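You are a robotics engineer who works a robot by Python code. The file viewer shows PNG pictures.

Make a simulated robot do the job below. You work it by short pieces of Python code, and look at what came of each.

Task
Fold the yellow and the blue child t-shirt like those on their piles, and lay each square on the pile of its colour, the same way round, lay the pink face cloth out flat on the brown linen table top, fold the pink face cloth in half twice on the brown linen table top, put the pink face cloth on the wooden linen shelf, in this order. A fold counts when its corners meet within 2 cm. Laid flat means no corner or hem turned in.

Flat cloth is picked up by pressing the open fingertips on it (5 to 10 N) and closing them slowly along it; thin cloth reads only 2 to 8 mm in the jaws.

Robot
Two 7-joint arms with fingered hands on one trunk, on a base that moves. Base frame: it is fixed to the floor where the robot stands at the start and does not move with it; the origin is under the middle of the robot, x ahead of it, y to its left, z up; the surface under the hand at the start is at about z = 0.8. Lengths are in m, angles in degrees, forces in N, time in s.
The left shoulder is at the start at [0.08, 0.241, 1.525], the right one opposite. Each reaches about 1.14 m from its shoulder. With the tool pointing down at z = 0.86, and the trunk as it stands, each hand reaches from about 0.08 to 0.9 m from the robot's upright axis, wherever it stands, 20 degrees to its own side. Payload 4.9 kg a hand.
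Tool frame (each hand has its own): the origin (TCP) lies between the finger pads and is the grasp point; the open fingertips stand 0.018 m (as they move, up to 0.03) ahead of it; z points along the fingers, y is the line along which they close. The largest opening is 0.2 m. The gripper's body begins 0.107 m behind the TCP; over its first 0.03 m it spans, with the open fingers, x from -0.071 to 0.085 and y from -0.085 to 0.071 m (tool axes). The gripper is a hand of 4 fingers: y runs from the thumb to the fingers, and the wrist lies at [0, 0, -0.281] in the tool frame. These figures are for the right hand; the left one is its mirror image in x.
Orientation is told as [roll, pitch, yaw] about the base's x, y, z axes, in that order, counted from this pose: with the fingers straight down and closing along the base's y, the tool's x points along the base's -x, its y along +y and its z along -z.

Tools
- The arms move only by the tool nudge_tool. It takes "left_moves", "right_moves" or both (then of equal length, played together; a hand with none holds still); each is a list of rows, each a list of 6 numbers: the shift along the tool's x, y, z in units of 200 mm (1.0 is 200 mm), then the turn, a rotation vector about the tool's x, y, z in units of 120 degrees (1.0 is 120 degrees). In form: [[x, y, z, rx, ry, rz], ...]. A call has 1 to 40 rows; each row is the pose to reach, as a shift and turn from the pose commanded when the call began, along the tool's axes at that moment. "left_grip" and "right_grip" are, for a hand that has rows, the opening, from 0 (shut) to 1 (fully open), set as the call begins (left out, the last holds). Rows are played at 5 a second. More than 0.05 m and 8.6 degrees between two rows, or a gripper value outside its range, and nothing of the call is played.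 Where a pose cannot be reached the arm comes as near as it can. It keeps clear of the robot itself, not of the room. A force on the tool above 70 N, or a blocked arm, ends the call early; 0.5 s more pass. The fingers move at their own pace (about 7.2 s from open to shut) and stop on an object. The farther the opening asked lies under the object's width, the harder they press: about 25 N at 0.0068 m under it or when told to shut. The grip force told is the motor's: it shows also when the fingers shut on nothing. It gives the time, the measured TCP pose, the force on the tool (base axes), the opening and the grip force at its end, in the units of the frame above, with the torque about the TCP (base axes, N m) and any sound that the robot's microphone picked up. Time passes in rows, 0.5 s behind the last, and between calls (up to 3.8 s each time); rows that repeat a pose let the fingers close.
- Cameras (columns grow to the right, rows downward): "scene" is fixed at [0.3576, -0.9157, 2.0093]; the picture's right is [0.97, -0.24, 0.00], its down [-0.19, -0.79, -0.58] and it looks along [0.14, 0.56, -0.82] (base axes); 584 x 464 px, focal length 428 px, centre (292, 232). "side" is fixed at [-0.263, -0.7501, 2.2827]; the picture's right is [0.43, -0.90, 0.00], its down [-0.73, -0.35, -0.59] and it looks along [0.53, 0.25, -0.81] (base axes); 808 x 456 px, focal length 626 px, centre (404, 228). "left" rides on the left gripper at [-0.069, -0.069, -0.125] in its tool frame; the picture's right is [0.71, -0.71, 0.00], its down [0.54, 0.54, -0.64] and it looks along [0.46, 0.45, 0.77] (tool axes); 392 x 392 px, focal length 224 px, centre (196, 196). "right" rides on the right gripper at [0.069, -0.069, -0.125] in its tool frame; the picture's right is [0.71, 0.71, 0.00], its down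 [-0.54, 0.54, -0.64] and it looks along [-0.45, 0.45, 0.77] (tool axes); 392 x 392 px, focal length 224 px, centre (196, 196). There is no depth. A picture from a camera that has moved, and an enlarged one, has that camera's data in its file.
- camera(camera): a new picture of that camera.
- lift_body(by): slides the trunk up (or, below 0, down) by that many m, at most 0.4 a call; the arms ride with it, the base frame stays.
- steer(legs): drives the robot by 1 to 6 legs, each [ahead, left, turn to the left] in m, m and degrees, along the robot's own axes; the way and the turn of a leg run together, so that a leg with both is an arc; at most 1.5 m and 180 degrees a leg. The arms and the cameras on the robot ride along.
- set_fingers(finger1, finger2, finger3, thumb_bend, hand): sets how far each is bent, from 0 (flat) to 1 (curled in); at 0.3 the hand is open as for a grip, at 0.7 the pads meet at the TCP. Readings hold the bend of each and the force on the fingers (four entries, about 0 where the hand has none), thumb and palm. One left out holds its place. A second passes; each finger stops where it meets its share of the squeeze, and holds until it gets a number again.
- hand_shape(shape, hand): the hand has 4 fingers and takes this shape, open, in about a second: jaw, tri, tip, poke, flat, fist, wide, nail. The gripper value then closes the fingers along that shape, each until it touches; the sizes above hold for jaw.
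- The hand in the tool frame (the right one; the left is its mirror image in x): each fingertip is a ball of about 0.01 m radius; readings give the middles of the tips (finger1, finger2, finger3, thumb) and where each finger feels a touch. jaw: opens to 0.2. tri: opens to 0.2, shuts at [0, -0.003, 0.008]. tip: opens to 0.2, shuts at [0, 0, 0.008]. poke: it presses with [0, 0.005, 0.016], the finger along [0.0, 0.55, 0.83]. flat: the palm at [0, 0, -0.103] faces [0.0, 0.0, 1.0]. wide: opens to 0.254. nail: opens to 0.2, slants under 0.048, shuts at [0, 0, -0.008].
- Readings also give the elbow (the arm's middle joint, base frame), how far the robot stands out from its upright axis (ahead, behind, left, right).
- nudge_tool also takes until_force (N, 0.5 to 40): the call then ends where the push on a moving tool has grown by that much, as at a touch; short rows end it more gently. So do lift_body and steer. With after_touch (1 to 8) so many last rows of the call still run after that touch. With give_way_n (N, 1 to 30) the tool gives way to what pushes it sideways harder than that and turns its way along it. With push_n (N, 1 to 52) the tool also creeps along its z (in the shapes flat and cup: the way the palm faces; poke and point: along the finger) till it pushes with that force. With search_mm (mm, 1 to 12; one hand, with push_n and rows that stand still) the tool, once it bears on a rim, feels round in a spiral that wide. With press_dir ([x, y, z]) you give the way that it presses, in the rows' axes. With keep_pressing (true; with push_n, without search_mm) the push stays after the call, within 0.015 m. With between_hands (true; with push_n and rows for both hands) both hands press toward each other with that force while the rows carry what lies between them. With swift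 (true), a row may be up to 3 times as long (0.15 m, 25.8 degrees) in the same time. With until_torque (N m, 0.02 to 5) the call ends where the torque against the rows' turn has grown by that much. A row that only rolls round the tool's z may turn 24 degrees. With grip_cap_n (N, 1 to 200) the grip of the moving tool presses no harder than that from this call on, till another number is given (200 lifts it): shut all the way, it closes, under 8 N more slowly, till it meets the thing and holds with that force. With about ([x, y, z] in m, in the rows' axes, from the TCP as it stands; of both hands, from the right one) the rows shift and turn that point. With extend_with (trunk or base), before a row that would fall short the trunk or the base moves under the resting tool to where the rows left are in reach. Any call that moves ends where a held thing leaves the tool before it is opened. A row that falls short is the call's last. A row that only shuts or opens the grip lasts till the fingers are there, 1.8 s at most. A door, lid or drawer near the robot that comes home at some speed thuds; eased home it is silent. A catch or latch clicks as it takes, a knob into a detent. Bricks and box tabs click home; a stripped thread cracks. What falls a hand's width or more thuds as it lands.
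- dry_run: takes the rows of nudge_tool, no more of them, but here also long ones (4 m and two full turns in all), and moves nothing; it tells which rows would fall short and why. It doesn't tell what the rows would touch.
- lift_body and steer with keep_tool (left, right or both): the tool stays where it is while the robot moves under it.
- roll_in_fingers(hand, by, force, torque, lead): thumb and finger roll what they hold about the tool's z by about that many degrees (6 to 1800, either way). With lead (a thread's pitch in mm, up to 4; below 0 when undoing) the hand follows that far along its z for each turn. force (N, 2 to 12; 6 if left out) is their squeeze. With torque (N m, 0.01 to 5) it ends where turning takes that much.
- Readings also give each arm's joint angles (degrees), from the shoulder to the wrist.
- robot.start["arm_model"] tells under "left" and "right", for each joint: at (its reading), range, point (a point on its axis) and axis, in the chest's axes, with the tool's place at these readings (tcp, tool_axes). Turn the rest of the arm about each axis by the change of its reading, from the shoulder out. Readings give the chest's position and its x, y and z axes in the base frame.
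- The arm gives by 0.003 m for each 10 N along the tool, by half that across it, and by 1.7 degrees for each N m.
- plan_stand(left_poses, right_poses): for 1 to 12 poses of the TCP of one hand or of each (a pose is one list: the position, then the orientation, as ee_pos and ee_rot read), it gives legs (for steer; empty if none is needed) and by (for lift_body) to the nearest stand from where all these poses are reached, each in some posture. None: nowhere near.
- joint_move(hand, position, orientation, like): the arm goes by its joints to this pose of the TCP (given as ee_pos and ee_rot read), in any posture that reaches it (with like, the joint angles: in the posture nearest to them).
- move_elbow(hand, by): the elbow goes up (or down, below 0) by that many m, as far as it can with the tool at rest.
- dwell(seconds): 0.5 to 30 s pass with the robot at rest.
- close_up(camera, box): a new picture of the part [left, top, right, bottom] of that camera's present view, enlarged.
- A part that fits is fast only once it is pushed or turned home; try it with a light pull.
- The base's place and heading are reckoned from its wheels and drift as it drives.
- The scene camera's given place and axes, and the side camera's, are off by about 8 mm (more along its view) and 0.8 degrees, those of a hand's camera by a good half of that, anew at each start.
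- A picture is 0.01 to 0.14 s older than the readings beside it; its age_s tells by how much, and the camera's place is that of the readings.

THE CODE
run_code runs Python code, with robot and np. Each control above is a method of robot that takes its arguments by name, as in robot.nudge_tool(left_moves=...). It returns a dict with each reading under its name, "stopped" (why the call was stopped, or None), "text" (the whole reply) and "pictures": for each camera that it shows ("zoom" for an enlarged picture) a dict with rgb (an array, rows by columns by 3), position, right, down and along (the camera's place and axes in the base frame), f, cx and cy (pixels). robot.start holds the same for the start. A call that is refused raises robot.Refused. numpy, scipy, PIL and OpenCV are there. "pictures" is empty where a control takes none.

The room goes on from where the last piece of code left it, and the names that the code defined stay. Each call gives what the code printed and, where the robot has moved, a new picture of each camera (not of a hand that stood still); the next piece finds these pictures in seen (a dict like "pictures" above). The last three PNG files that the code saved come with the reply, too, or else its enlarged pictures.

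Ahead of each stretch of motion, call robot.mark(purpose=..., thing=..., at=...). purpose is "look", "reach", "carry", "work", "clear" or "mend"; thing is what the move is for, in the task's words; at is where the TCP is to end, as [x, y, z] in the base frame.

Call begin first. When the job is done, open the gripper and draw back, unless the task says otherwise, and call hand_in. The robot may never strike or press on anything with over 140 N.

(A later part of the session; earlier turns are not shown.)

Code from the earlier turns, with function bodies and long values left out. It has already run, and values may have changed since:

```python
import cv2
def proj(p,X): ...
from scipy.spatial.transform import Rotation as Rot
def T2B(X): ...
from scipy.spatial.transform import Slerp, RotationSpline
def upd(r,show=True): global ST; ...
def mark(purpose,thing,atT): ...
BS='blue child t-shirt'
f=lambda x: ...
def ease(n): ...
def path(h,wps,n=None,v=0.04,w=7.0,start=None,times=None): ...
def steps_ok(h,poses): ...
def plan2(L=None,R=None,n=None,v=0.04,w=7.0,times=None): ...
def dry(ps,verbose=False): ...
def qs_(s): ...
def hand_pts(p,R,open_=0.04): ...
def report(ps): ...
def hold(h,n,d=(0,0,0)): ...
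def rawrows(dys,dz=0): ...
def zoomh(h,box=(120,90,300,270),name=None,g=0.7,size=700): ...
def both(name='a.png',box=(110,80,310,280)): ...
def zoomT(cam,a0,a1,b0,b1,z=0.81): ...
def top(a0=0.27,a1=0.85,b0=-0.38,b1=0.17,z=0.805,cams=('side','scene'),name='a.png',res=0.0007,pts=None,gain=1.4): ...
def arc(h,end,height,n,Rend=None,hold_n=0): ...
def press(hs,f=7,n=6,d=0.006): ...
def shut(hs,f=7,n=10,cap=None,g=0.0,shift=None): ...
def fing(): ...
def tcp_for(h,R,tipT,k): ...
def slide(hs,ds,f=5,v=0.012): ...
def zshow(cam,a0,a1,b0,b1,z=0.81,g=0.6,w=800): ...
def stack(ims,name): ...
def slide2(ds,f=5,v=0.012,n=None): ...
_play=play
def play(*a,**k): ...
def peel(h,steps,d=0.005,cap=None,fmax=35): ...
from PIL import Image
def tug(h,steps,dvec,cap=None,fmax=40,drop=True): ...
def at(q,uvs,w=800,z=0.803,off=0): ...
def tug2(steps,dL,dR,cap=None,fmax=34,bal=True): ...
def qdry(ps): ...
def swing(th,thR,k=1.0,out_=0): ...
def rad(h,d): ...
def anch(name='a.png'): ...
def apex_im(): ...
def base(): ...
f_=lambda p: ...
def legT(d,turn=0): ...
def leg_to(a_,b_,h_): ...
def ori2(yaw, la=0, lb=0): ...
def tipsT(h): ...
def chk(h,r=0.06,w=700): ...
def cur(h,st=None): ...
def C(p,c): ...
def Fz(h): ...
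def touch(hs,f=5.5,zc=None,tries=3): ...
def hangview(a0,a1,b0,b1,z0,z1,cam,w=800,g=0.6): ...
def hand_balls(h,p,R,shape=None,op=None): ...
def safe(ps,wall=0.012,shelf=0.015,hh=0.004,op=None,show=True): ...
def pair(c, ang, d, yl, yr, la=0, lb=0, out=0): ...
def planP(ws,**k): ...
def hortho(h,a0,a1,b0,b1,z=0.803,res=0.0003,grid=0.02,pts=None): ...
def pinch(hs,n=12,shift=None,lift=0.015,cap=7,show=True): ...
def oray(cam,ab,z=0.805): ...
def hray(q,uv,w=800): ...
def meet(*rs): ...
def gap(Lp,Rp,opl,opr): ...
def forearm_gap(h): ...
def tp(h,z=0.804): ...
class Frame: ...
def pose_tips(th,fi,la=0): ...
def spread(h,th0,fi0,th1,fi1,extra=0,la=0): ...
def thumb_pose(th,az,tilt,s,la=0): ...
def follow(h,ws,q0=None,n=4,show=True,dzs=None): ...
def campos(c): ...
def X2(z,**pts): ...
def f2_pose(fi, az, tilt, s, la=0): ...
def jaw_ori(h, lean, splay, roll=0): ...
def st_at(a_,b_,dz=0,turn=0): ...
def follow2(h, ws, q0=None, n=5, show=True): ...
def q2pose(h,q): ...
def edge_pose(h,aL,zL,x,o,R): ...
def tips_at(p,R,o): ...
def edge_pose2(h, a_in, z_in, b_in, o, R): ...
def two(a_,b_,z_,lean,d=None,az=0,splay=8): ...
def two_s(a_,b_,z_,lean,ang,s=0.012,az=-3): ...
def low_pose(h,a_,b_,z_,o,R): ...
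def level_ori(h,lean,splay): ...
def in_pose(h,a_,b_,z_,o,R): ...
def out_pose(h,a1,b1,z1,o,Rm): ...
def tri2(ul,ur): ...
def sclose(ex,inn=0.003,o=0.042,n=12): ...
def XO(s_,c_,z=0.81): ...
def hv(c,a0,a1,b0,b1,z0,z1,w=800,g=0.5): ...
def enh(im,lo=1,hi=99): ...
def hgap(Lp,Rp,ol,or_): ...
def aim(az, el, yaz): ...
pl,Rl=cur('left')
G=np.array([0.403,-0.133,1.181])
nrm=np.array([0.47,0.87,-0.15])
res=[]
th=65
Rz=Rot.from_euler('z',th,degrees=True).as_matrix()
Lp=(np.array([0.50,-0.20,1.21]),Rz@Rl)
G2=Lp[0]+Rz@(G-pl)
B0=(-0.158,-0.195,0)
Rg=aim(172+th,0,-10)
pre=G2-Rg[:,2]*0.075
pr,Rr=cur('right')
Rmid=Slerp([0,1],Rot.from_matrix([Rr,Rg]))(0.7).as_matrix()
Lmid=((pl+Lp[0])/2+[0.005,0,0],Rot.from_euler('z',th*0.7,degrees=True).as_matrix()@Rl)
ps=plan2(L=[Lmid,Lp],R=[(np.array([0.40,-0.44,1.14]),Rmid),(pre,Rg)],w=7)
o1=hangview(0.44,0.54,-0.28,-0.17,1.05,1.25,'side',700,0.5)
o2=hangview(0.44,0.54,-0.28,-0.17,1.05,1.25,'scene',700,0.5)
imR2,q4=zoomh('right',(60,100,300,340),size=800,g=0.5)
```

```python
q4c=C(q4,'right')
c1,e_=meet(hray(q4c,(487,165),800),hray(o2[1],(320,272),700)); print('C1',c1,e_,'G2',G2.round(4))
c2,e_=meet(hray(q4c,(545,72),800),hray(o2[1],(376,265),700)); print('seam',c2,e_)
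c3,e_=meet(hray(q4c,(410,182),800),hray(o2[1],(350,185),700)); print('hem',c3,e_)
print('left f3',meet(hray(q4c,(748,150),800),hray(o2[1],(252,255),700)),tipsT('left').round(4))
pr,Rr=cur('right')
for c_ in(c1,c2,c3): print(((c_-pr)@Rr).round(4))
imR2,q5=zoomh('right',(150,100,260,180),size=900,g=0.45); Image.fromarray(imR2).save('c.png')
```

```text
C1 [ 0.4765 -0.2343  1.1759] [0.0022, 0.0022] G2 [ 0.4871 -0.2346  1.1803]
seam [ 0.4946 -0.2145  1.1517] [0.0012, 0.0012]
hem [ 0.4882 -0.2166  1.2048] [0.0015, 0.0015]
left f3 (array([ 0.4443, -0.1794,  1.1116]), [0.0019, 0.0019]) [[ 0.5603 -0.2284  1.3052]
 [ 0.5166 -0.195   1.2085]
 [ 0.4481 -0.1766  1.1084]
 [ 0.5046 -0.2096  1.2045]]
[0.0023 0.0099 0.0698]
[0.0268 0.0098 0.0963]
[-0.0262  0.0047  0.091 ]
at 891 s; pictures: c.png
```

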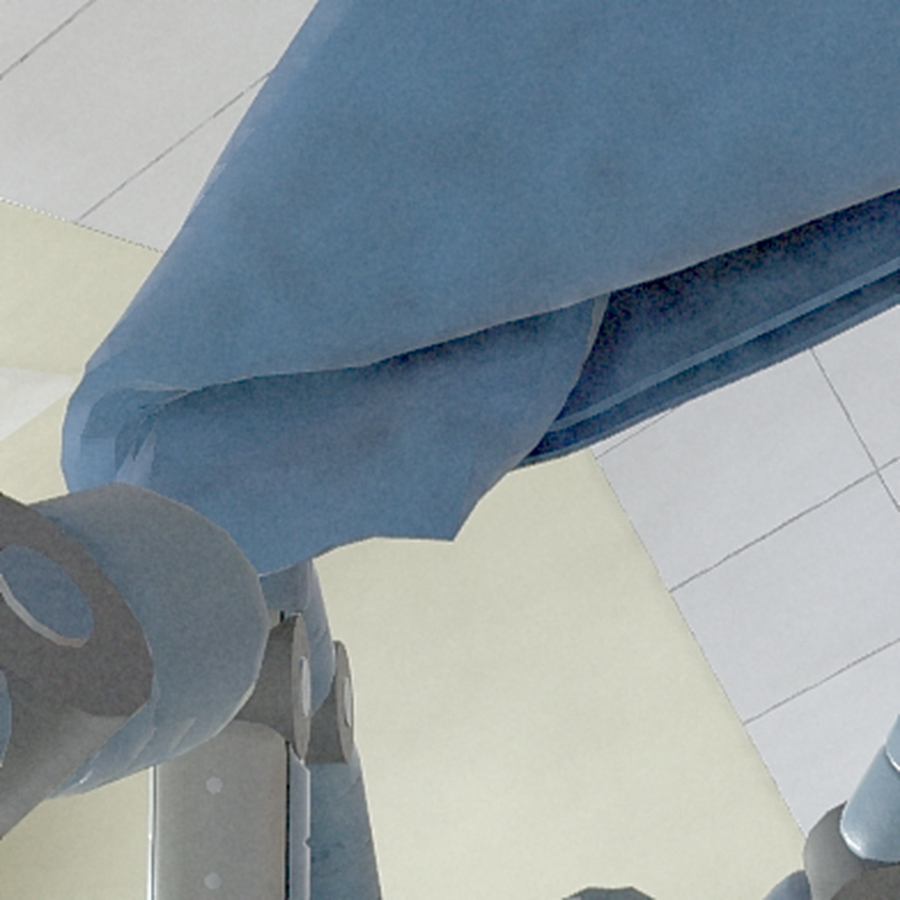

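```python
pg=pr+Rr@np.array([0.002,0.009,0.073])
print(hgap(cur('left'),(pg,Rr),0,0.036))
ps=plan2(R=[(pr+Rr@np.array([0.002,0.009,0.04]),Rr),(pg,Rr)],n=6)
r=_play(ps,show=False)
imR1,q5=zoomh('right',(130,90,290,250),size=700,g=0.45)
r=_play({'right':[(pg,Rr)]*8},rg_=0,check=False,grip_cap_n=8); fing()
imR2,q5=zoomh('right',(130,90,290,250),size=700,g=0.45); Image.fromarray(np.hstack([imR1,imR2])).save('c.png')
o1=hangview(0.44,0.54,-0.28,-0.17,1.05,1.25,'side',700,0.5); o2=hangview(0.44,0.54,-0.28,-0.17,1.05,1.25,'scene',700,0.5)
stack([o1[0],o2[0]],'a.png')
```

```text
0.01789250150673298
t 897.2 stopped None {}
  left [ 0.4997 -0.1999  1.2098] z [ 0.77 -0.35 -0.53] y [0.42 0.91 0.  ] F [-1.4 -0.2 -2.2] w 0.0 gf 7.9 q [ 39  70 -80 139  30 -88 153] el [0.28 0.27 1.21]
  right [ 0.4783 -0.2321  1.1758] z [ 0.55  0.84 -0.  ] y [-0.82  0.54 -0.17] F [-2.7 -0.9 -1.7] w 0.0 gf 8.4 q [  80   36  -93  131   76  -35 -128] el [ 0.   -0.69  0.99]
  left ff [0.0, 0.0, 0.0, 0.1, 0.1, 0.0] tips [[-117, 0, 6], [-6, 12, 12], [116, -1, 6], [0, -7, 10]]
  right ff [0.1, 0.0, 0.0, 0.0, 0.0, 0.1] tips [[146, 0, -13], [0, 10, 14], [-145, 0, -13], [0, -9, 10]]
at 898 s; pictures: scene, right, side, c.png, a.png
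```

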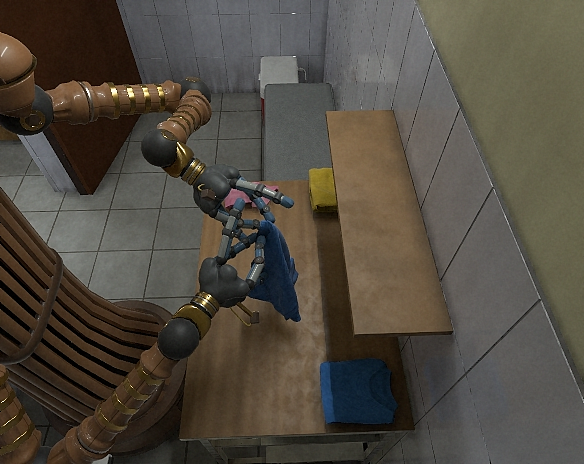

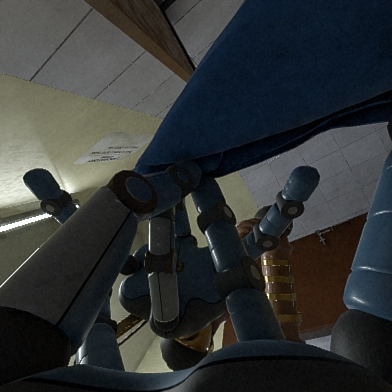

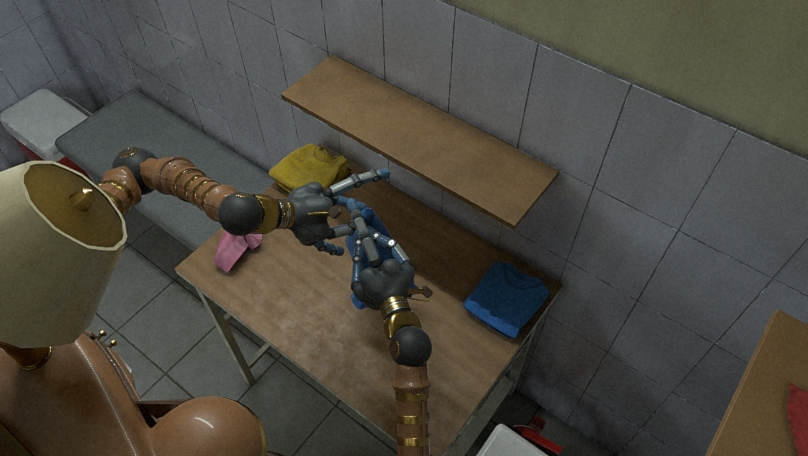

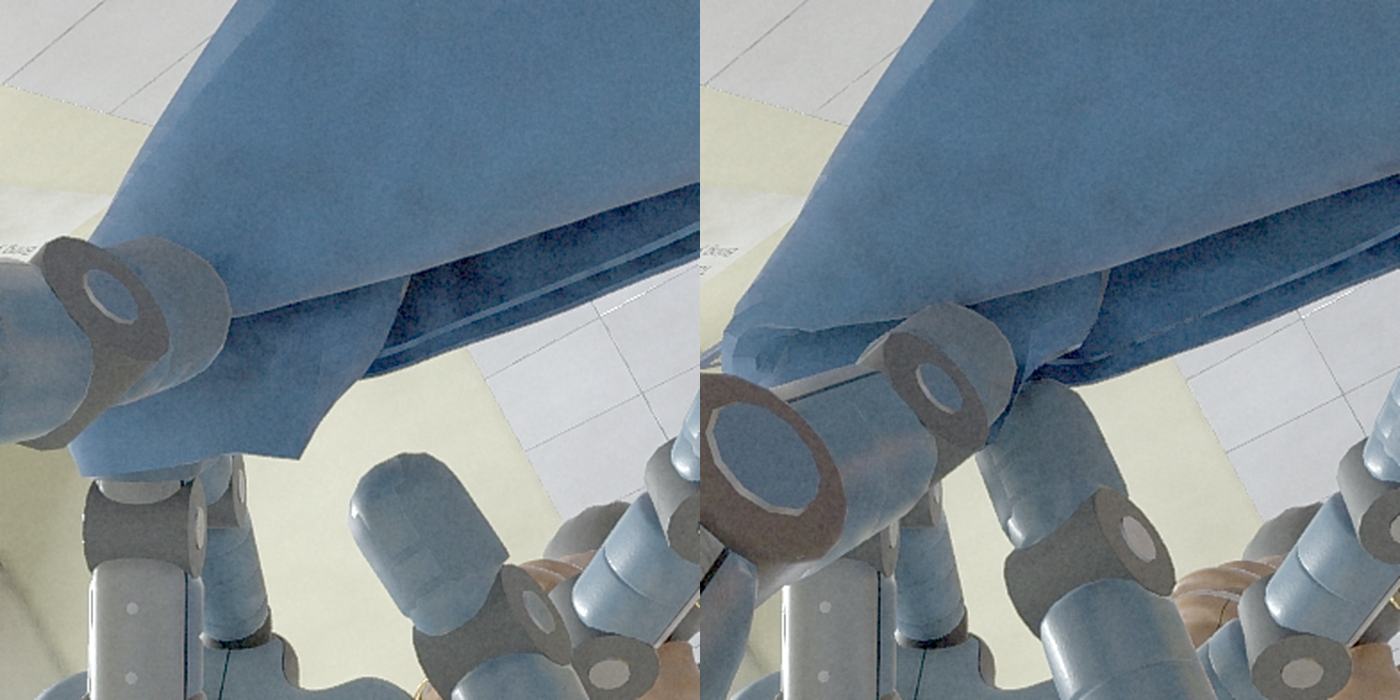

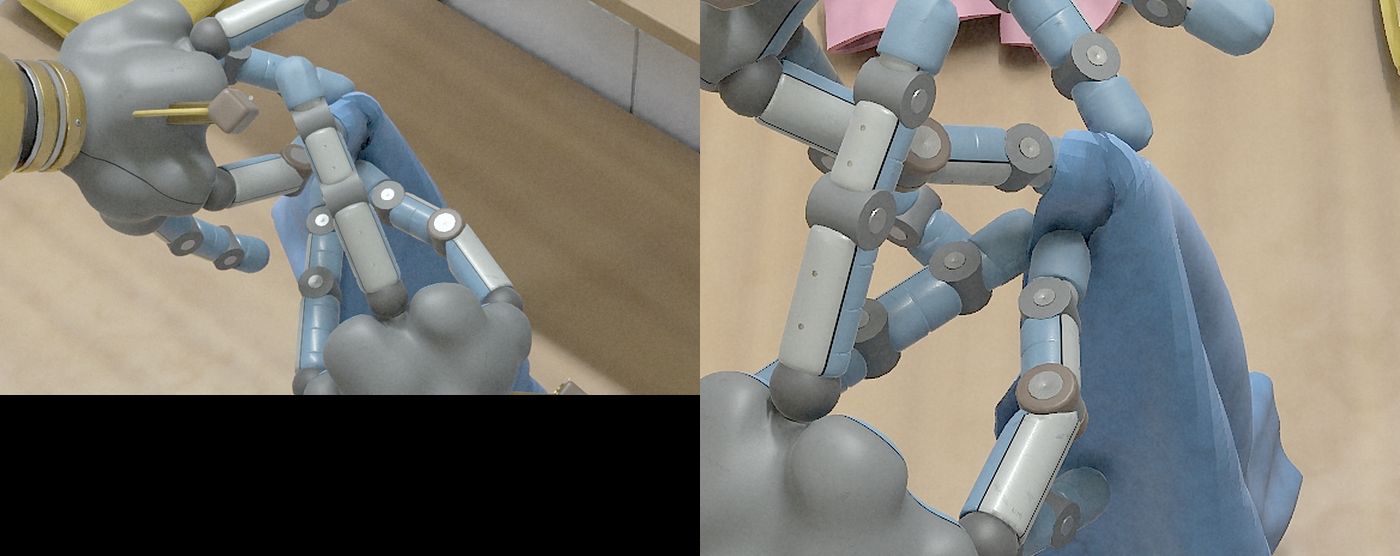

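```python
pr,Rr=cur('right')
r=_play({'right':hold('right',3,-Rr[:,2]*0.018+[0,-0.004,0.004])},check=False)
imR2,q5=zoomh('right',(130,90,290,250),size=700,g=0.45); Image.fromarray(imR2).save('c.png')
o2=hangview(0.44,0.54,-0.28,-0.17,1.05,1.25,'scene',700,0.5); Image.fromarray(o2[0]).save('a.png')
```

```text
t 902.6 stopped None {}
  left [ 0.4996 -0.2001  1.2098] z [ 0.77 -0.35 -0.53] y [0.42 0.91 0.  ] F [-1.5 -0.4 -2.1] w 0.0 gf 8.4 q [ 39  70 -80 139  30 -88 153] el [0.28 0.27 1.21]
  right [ 0.4682 -0.2511  1.18  ] z [ 0.55  0.84 -0.  ] y [-0.82  0.54 -0.17] F [-2.6 -0.  -2.8] w 0.0 gf 8.1 q [  84   37  -94  132   79  -36 -130] el [-0.01 -0.7   1.  ]
at 903 s; pictures: scene, right, side, c.png, a.png
```

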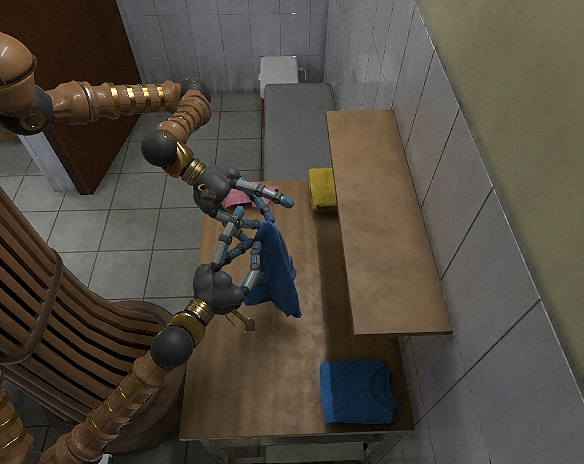

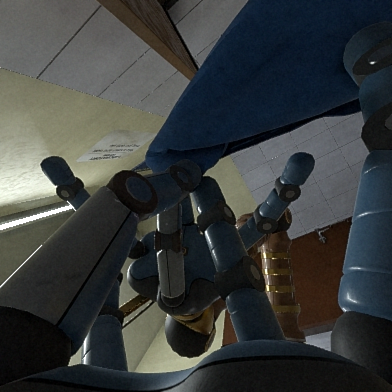

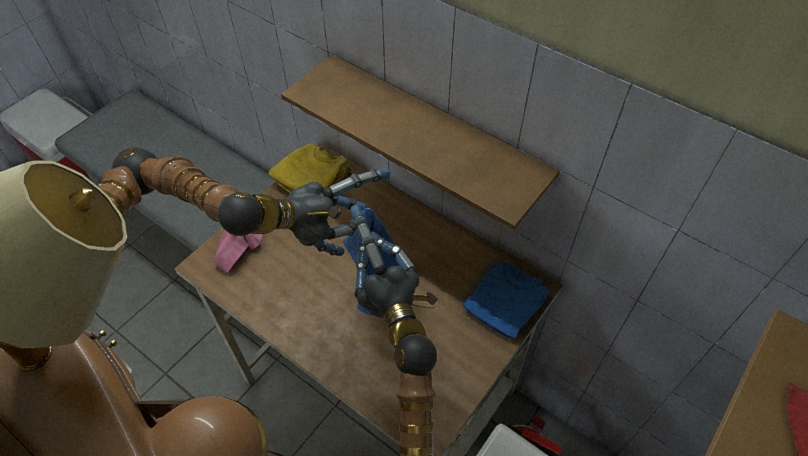

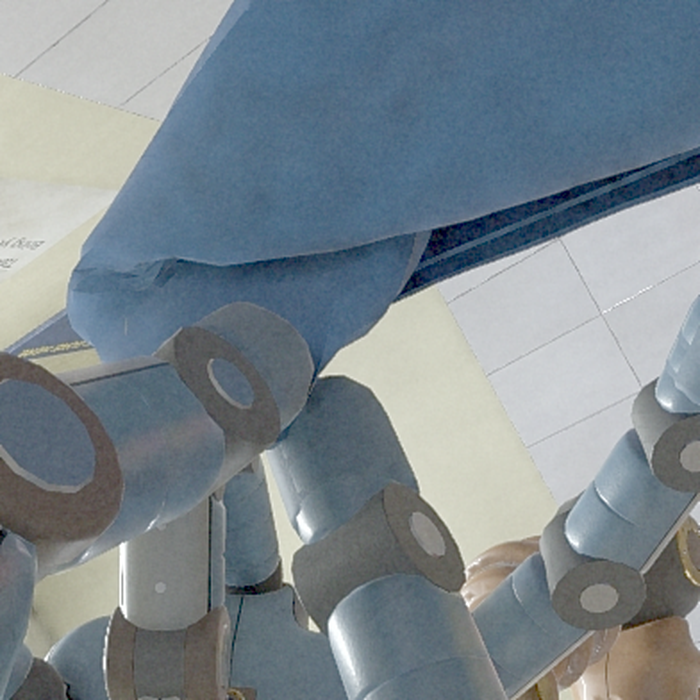

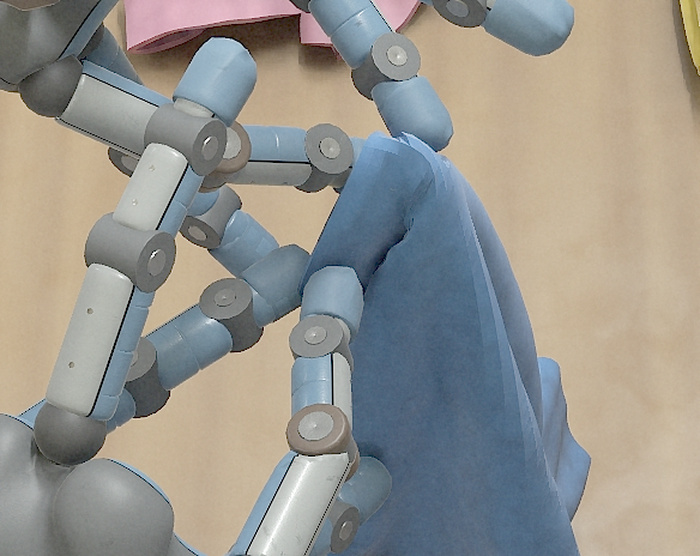

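```python
pl,Rl=cur('left'); pr,Rr=cur('right')
L1_=(pl-Rl[:,2]*0.004+[0,0.006,0.002],Rl); L2_=(pl-Rl[:,2]*0.05+[0,0.03,-0.01],Rl)
RLs=Rot.from_euler('z',-35,degrees=True).as_matrix()@Rl
L3_=(np.array([0.40,-0.07,1.07]),RLs)
RRh=aim(255,45,-5)
R1_=(pr+[0,-0.003,0.004],Rr); R2_=(pr+[0.0,-0.03,0.025],aim(240,10,-10)); R3_=(np.array([0.47,-0.28,1.26]),RRh)
ps=plan2(L=[L1_,L2_,L3_],R=[R1_,R2_,R3_],times=np.array([4,8,15.]),n=17)
print([round(hgap(a_,b_,0.045,0),3) for a_,b_ in zip(ps['left'],ps['right'])]); safe(ps,hh=-1); print(qdry(ps))
```

```text
[np.float64(0.01), np.float64(0.011), np.float64(0.011), np.float64(0.013), np.float64(0.015), np.float64(0.017), np.float64(0.026), np.float64(0.042), np.float64(0.055), np.float64(0.058), np.float64(0.051), np.float64(0.052), np.float64(0.068), np.float64(0.091), np.float64(0.109), np.float64(0.12), np.float64(0.133)]
left 17 rows; wall gap 0.298 shelf gap 0.157 zmin 0.940
right 17 rows; wall gap 0.333 shelf gap 0.157 zmin 1.026
hand-hand gap 0.016
(False, ['DRY left hand would fall short: row 10, 11, 12, 13, 14 (row 10: joint 4 at its end (1 is at the shoulder); short by 0.01 m and 3.0 degrees; another po'])
at 904 s; pictures: scene, side
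```

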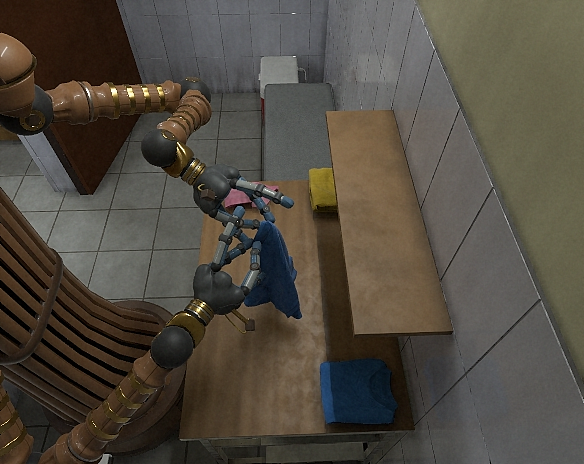

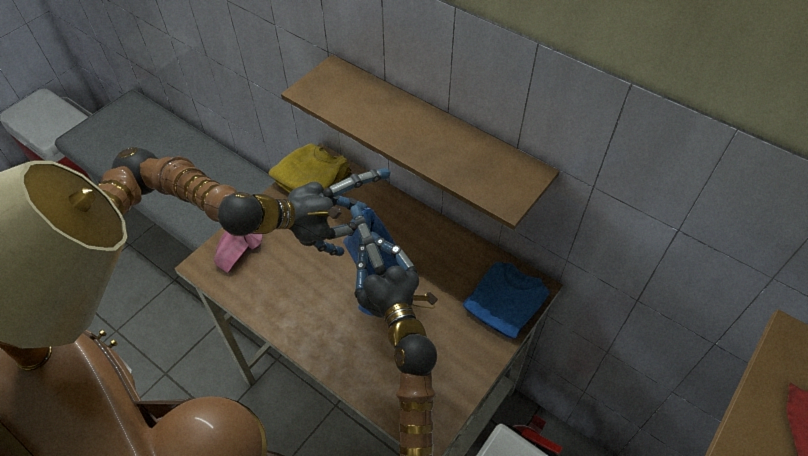

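```python
RZ=lambda d: Rot.from_euler('z',d,degrees=True).as_matrix()
L1_=(pl+[0,0.006,0.002],Rl); L2_=(pl+[-0.025,0.05,-0.005],RZ(-14)@Rl)
L3_=(np.array([0.42,-0.07,1.07]),RZ(-42)@Rl)
R2_=(pr+[0.015,-0.03,0.02],aim(240,10,-10))
ps=plan2(L=[L1_,L2_,L3_],R=[R1_,R2_,R3_],times=np.array([4,8,15.]),n=17)
print([round(float(hgap(a_,b_,0.045,0)),3) for a_,b_ in zip(ps['left'],ps['right'])]); safe(ps,hh=0.005)
mark('work',BS,R3_[0])
r=_play(ps,lg=0.25)
o1=hangview(0.38,0.58,-0.36,-0.14,0.8,1.28,'side',800,0.5); o2=hangview(0.38,0.58,-0.36,-0.14,0.8,1.28,'scene',700,0.5)
Image.fromarray(o1[0]).save('a.png'); Image.fromarray(o2[0]).save('b.png')
imL2,q1=zoomh('left',(20,0,320,300),size=800,g=0.5); Image.fromarray(imL2).save('c.png')
```

```text
[0.011, 0.011, 0.012, 0.012, 0.013, 0.013, 0.023, 0.042, 0.059, 0.052, 0.049, 0.058, 0.076, 0.098, 0.105, 0.116, 0.128]
left 17 rows; wall gap 0.298 shelf gap 0.157 zmin 0.940
right 17 rows; wall gap 0.330 shelf gap 0.142 zmin 1.026
hand-hand gap 0.017
t 909.5 stopped None {}
  left [ 0.4208 -0.0691  1.0698] z [ 0.34 -0.78 -0.53] y [0.92 0.39 0.01] F [-0.8  1.  -2.5] w 0.0498 gf 0.0 q [  80   72 -102  132   86  -37   69] el [0.04 0.45 1.21]
  right [ 0.4702 -0.2791  1.2602] z [ 0.18  0.69 -0.7 ] y [-0.98  0.19 -0.06] F [-2.1  1.6 -1.4] w 0.0 gf 8.1 q [  58   80  -69  121  103  -69 -109] el [ 0.19 -0.8   1.3 ]
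at 910 s; pictures: scene, right, left, side, a.png, b.png, c.png
```

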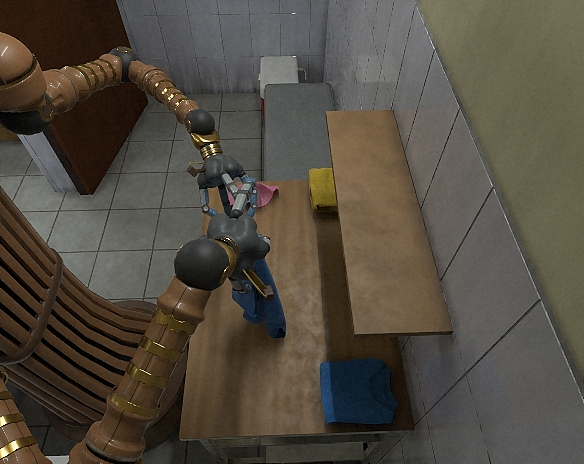

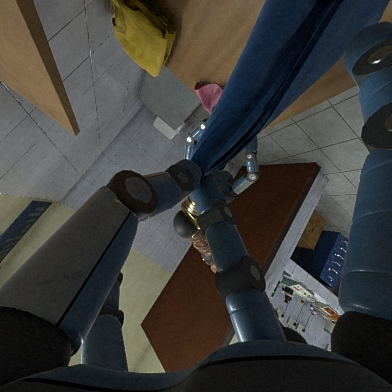

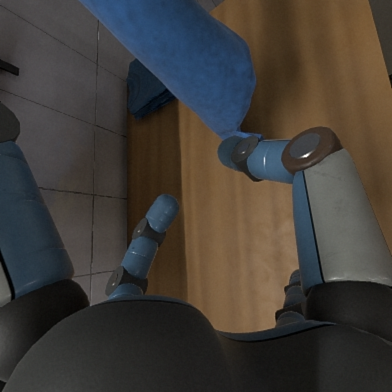

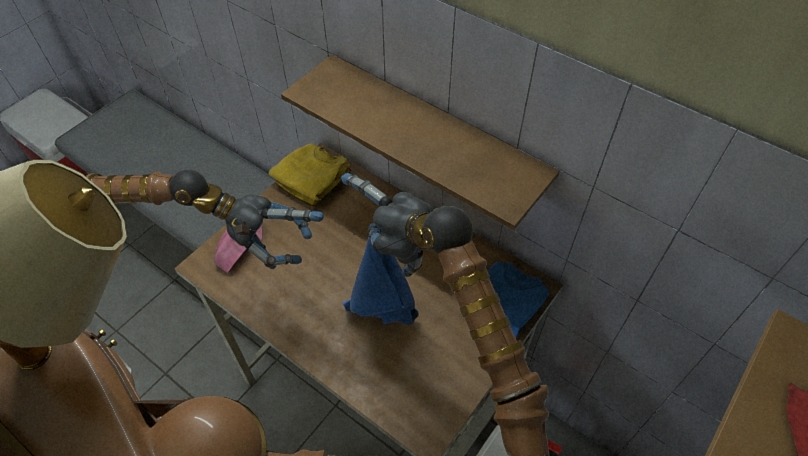

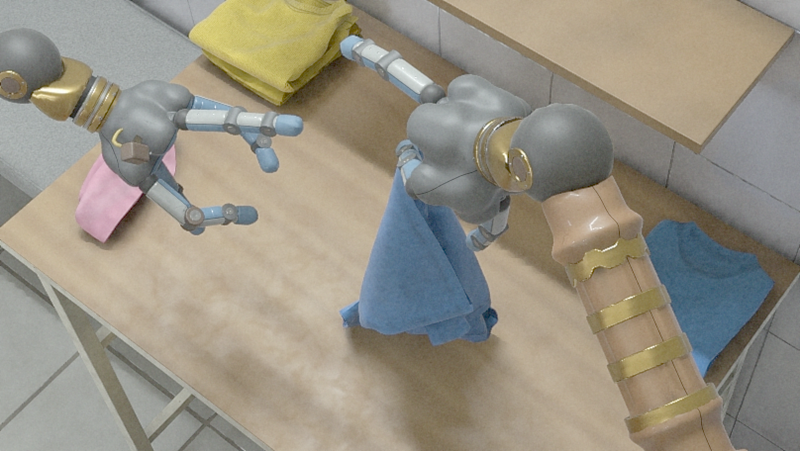

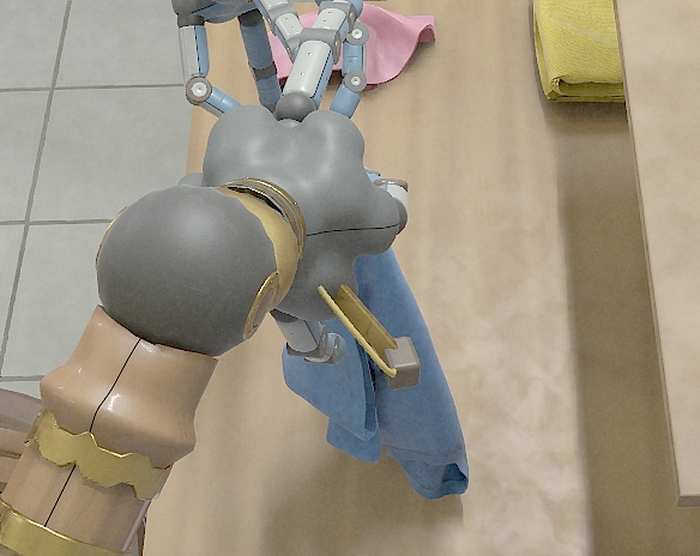

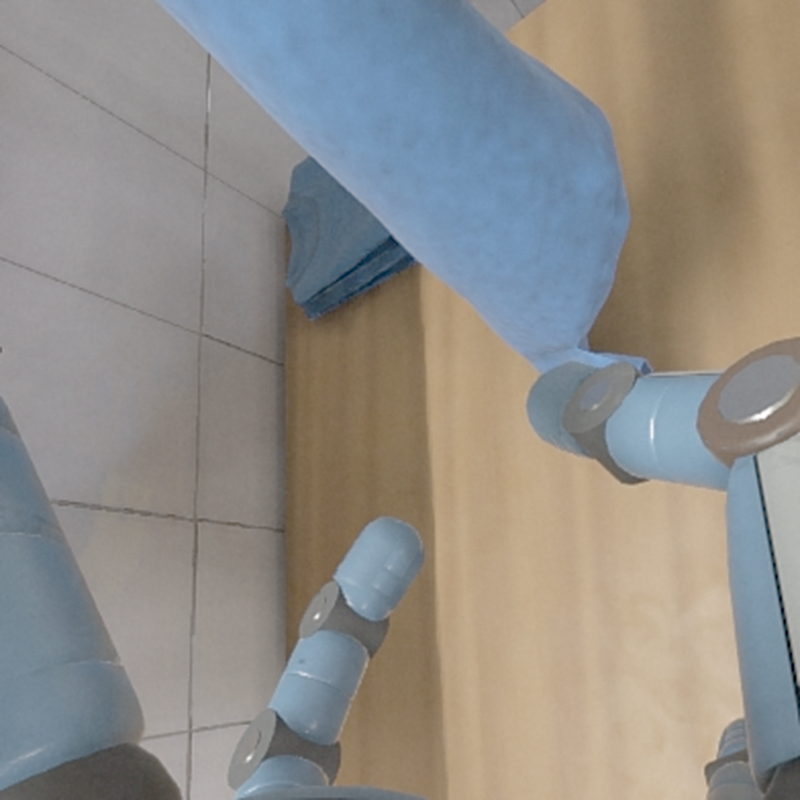

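```python
o1=hangview(0.40,0.54,-0.36,-0.20,0.85,1.1,'side',900,0.45); o2=hangview(0.38,0.54,-0.36,-0.22,0.85,1.1,'scene',800,0.45)
Image.fromarray(o1[0]).save('a.png'); Image.fromarray(o2[0]).save('b.png')
imR2,q5=zoomh('right',(180,0,392,190),size=800,g=0.42); Image.fromarray(imR2).save('c.png')
```

```text
at 911 s; pictures: a.png, b.png, c.png
```

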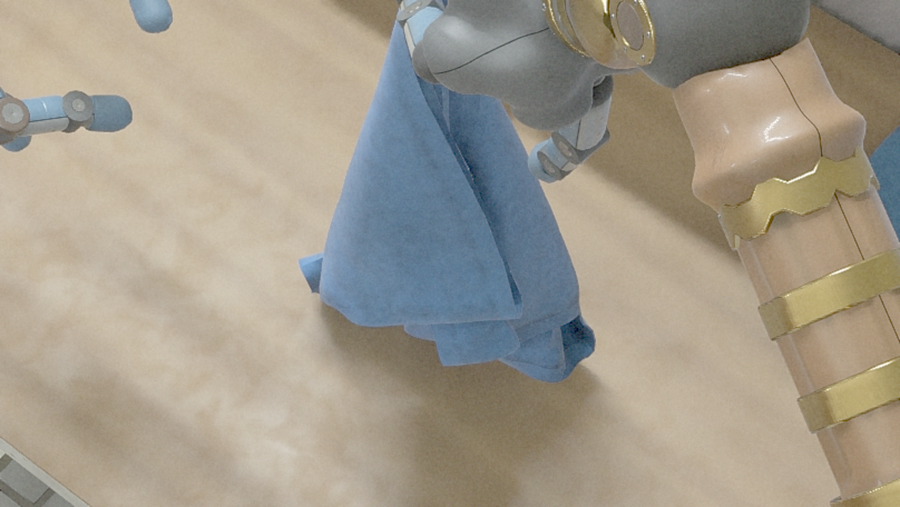

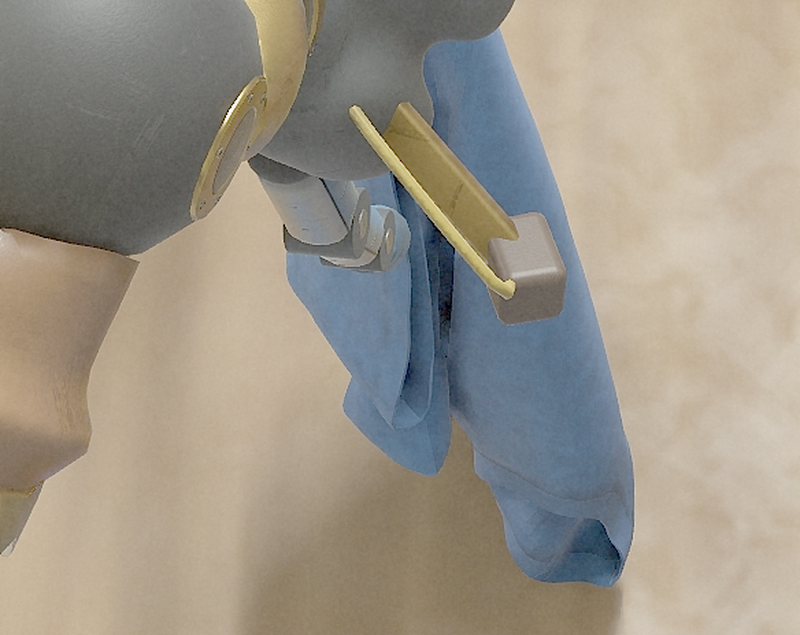

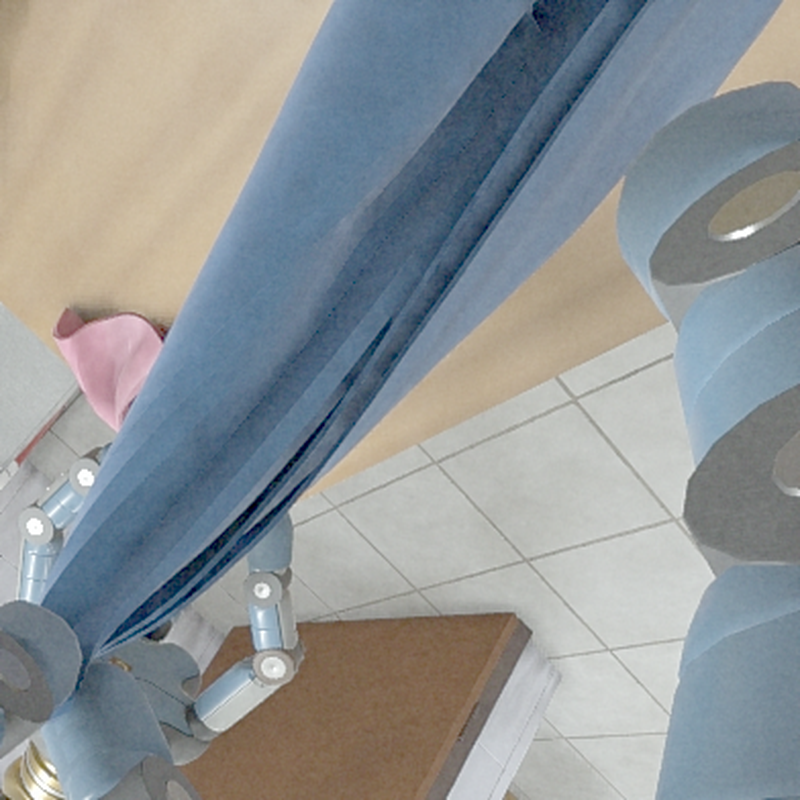

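```python
for nm,u1,u2 in(('B',(521,317),(394,429)),('B2',(520,303),(425,418)),('fold',(325,300),(287,275)),('cuffc',(442,366),(345,405)),('cuff2',(500,360),(438,473))):
    print(nm,meet(hray(o1[1],u1,900),hray(o2[1],u2,800)))
print(tipsT('right').round(3))
o3=hangview(0.43,0.47,-0.35,-0.31,0.97,1.02,'side',600,0.45); o4=hangview(0.43,0.47,-0.35,-0.31,0.97,1.02,'scene',600,0.45)
stack([o3[0],o4[0]],'a.png')
```

```text
B (array([ 0.4502, -0.342 ,  1.0015]), [0.0001, 0.0001])
B2 (array([ 0.461 , -0.3331,  0.9924]), [0.0003, 0.0003])
fold (array([ 0.4031, -0.2365,  0.9538]), [0.0125, 0.0125])
cuffc (array([ 0.4242, -0.2994,  0.933 ]), [0.0011, 0.0011])
cuff2 (array([ 0.4598, -0.3161,  0.9049]), [0.0004, 0.0004])
[[ 0.461 -0.356  1.174]
 [ 0.466 -0.269  1.252]
 [ 0.482 -0.194  1.338]
 [ 0.482 -0.274  1.253]]
at 911 s; pictures: a.png
```

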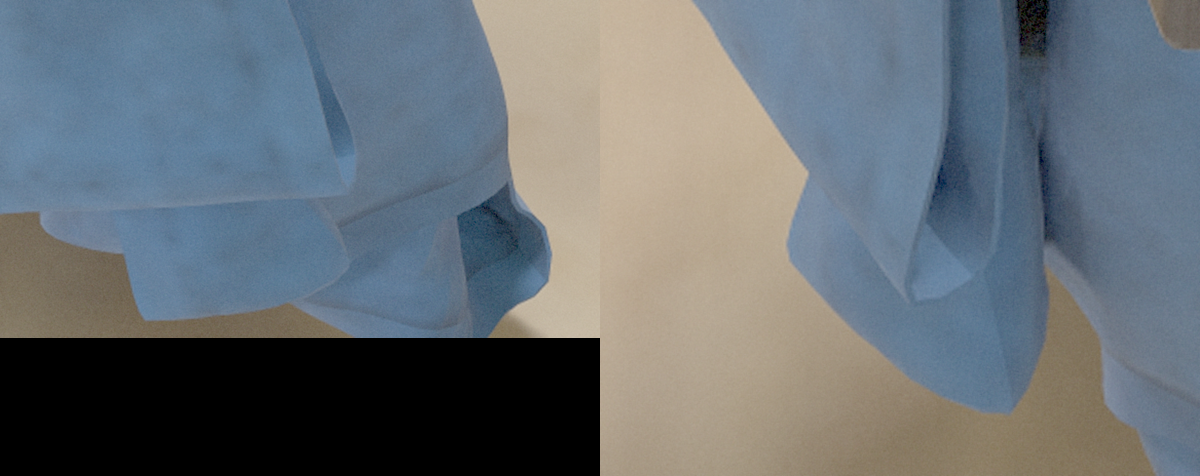

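```python
Bp=np.array([0.456,-0.337,0.999]); hp=tipsT('right')[[1,3]].mean(0)
dl=-155; Rr2=ori2(79+dl,0,-15); hp2=np.array([0.49,-0.31,1.29]); Bn=hp2+RZ(dl)@(Bp-hp); print(Bn)
RLb=aim(-63+dl+360-5,10,0); preL=Bn-RLb[:,2]*0.075
Rw=[(np.array([0.48,-0.29,1.29]),ori2(79+dl*0.35,0,-28)),(hp2-Rr2[:,2]*0.012,Rr2)]
Lw=[(np.array([0.40,-0.10,1.06]),aim(122,25,0)),(preL,RLb)]
follow2('right',[(p,R_,B0) for p,R_ in Rw]); follow2('left',[(p,R_,B0) for p,R_ in Lw]+[(Bn,RLb,B0)])
ps=plan2(L=Lw,R=Rw,w=7.5); safe(ps); print(qdry(ps))
```

```text
[ 0.47878008 -0.24316825  1.03645917]
[ 0.48 -0.29  1.29] [ 48.  99. -74. 105. 117. -79. -55.] el [ 0.24 -0.74  1.44] err 0.000 fa gap 0.340 lim 2 25
[ 0.49 -0.31  1.3 ] [ 46. 122. -90. 101. 131. -72.  36.] el [ 0.21 -0.69  1.59] err 0.000 fa gap 0.366 lim 2 2
[ 0.4  -0.1   1.06] [  86.   61. -108.  137.   66.  -35.   81.] el [-0.01  0.42  1.13] err 0.000 fa gap 0.366 lim 4 10
[ 0.42 -0.19  1.05] [  99.   31. -125.  136.   27.  -34.   91.] el [-0.07  0.25  0.96] err 0.000 fa gap 0.416 lim 1 8
[ 0.48 -0.24  1.04] [  86.   20. -114.  127.   27.  -37.   84.] el [-0.03  0.18  0.93] err 0.000 fa gap 0.366 lim 4 19
left 27 rows; wall gap 0.385 shelf gap 0.207 zmin 0.897
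right 27 rows; wall gap 0.234 shelf gap 0.091 zmin 1.155
hand-hand gap 0.127
(True, [])
at 911 s; pictures: scene, side
```

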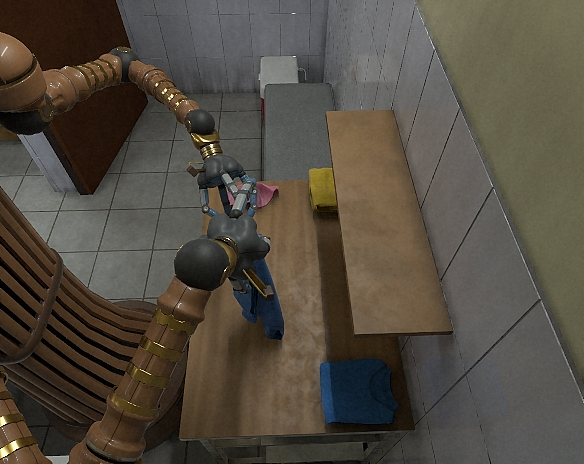

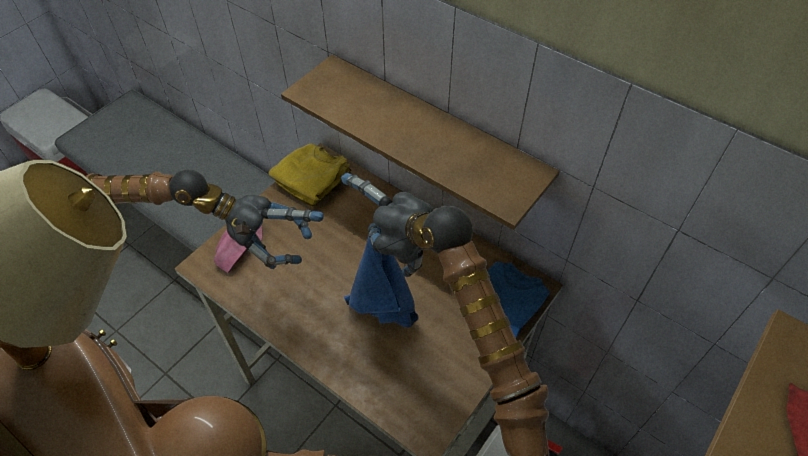

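```python
Rr2=ori2(79+dl,0,-24); Rw[-1]=(hp2-Rr2[:,2]*0.012,Rr2)
preL=Bn-RLb[:,2]*0.085; Lw[-1]=(preL,RLb)
ps=plan2(L=Lw,R=Rw,w=7.5); safe(ps)
mark('reach',BS,Bn)
r=_play(ps)
r=upd(robot.dwell(seconds=0.5),False)
o1=hangview(0.40,0.56,-0.34,-0.16,0.85,1.15,'side',900,0.45); o2=hangview(0.40,0.56,-0.34,-0.16,0.85,1.15,'scene',700,0.45)
Image.fromarray(o1[0]).save('a.png'); Image.fromarray(o2[0]).save('b.png')
imL2,q1=zoomh('left',(50,0,330,280),size=800,g=0.5); Image.fromarray(imL2).save('c.png')
```

```text
left 26 rows; wall gap 0.385 shelf gap 0.207 zmin 0.898
right 26 rows; wall gap 0.234 shelf gap 0.083 zmin 1.155
hand-hand gap 0.129
t 917.2 stopped None {}
  left [ 0.4174 -0.1859  1.0507] z [ 0.72 -0.67 -0.18] y [ 0.68  0.73 -0.  ] F [-0.7  0.1 -3.5] w 0.0498 gf 0.0 q [  93   37 -127  139   14  -33  106] el [-0.06  0.29  0.99]
  right [ 0.4902 -0.316   1.3004] z [-0.    0.4  -0.91] y [0.97 0.22 0.1 ] F [-1.9  1.2 -0.3] w 0.0 gf 7.4 q [ 53 109 -80 105 125 -75  39] el [ 0.2  -0.75  1.51]
at 918 s; pictures: scene, right, left, side, a.png, b.png, c.png
```

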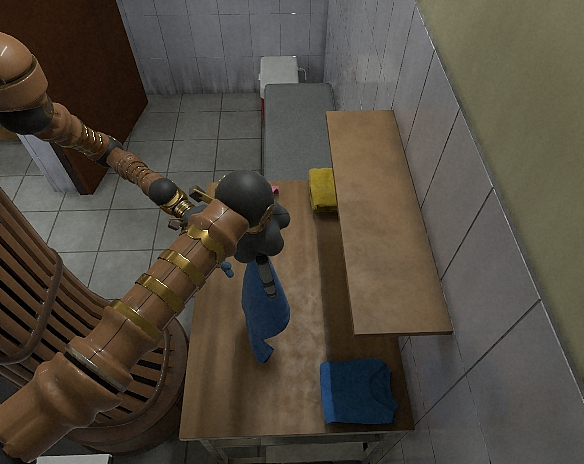

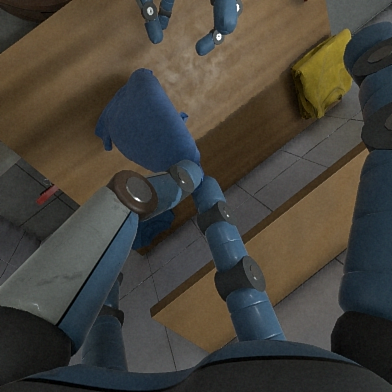

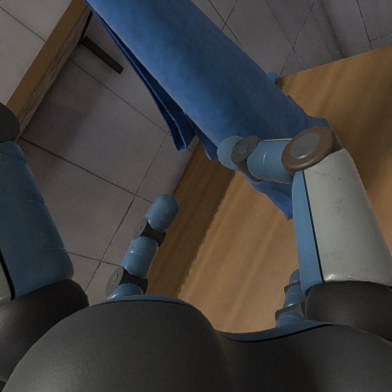

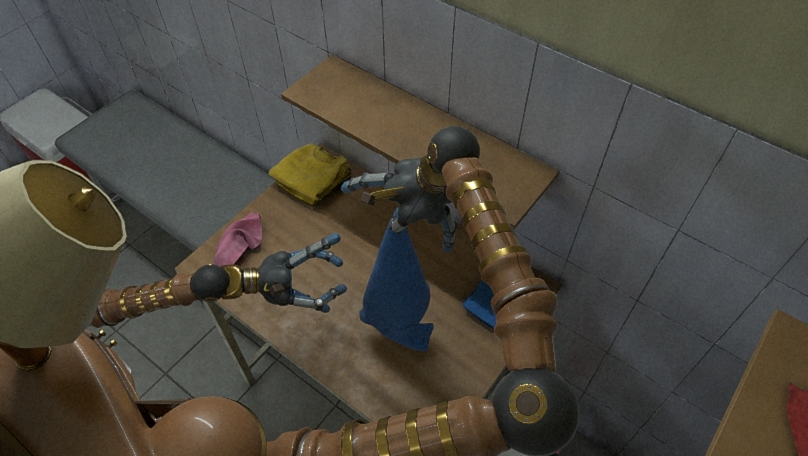

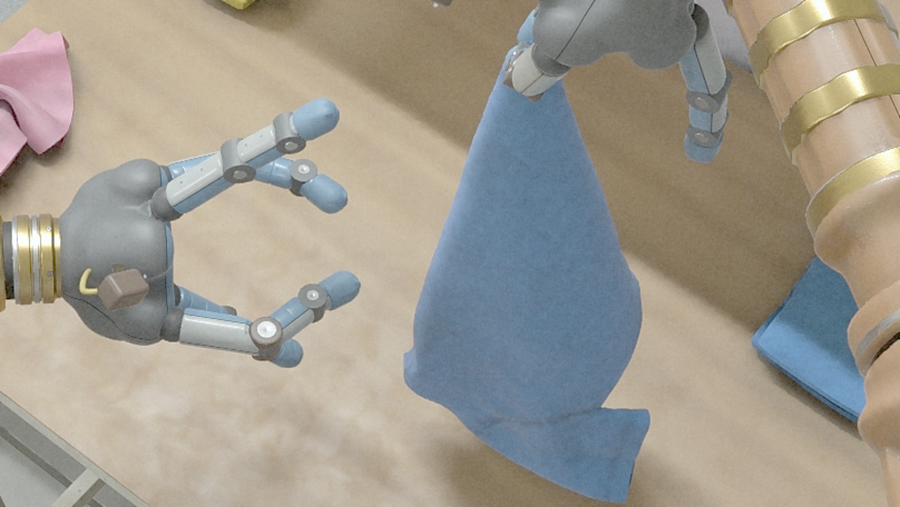

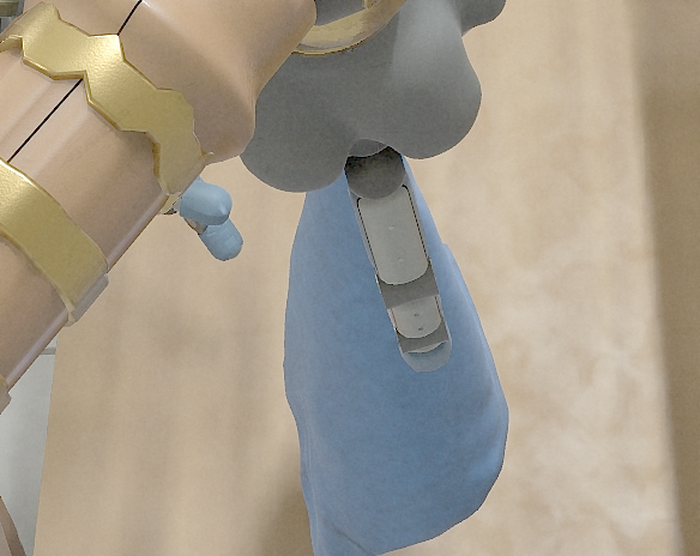

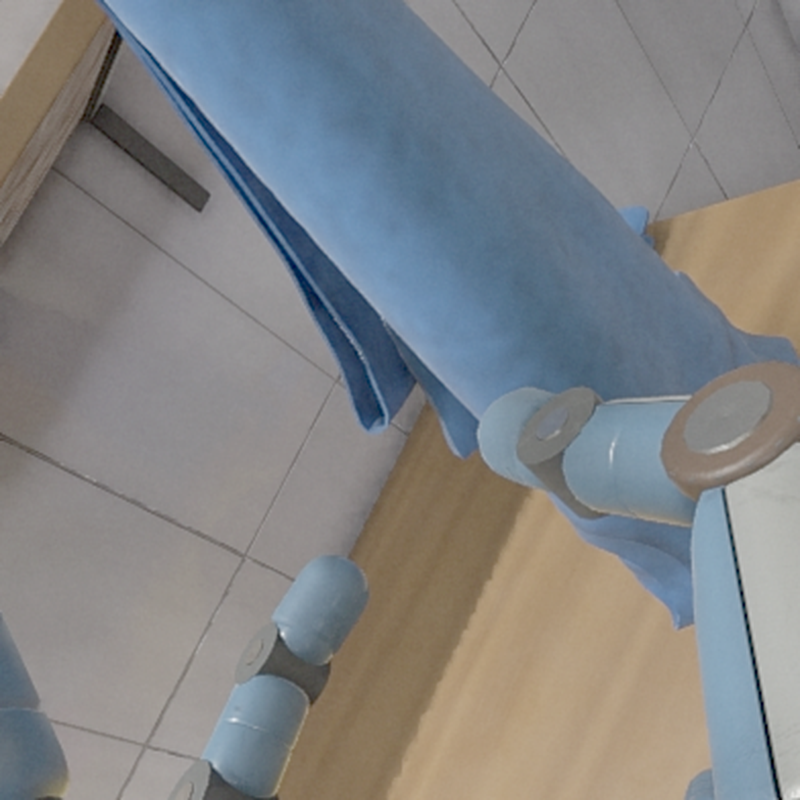

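```python
q1c=C(q1,'left'); hp=tipsT('right')[[1,3]].mean(0)
o,d=hray(q1c,(374,430),800); d/=np.linalg.norm(d)
imR2,q5=zoomh('right',(90,55,220,185),size=800,g=0.42); q5c=C(q5,'right'); im=imR2.copy(); im2=o1[0].copy()
for t in(0.20,0.22,0.24,0.26,0.28):
    X_=o+d*t; uv=proj(q5c,T2B([X_]))[0]*800/q5['rgb'].shape[1]; cv2.circle(im,(int(uv[0]),int(uv[1])),4,(255,0,0),1); print(t,X_.round(3),np.linalg.norm(X_-hp).round(3),uv.round())
Image.fromarray(im).save('b.png')
```

```text
0.2 [ 0.455 -0.216  1.058] 0.253 [560. 105.]
0.22 [ 0.472 -0.222  1.049] 0.258 [570. 183.]
0.24 [ 0.49  -0.227  1.04 ] 0.264 [579. 253.]
0.26 [ 0.507 -0.233  1.032] 0.271 [588. 318.]
0.28 [ 0.524 -0.238  1.023] 0.28 [596. 378.]
at 918 s; pictures: b.png
```

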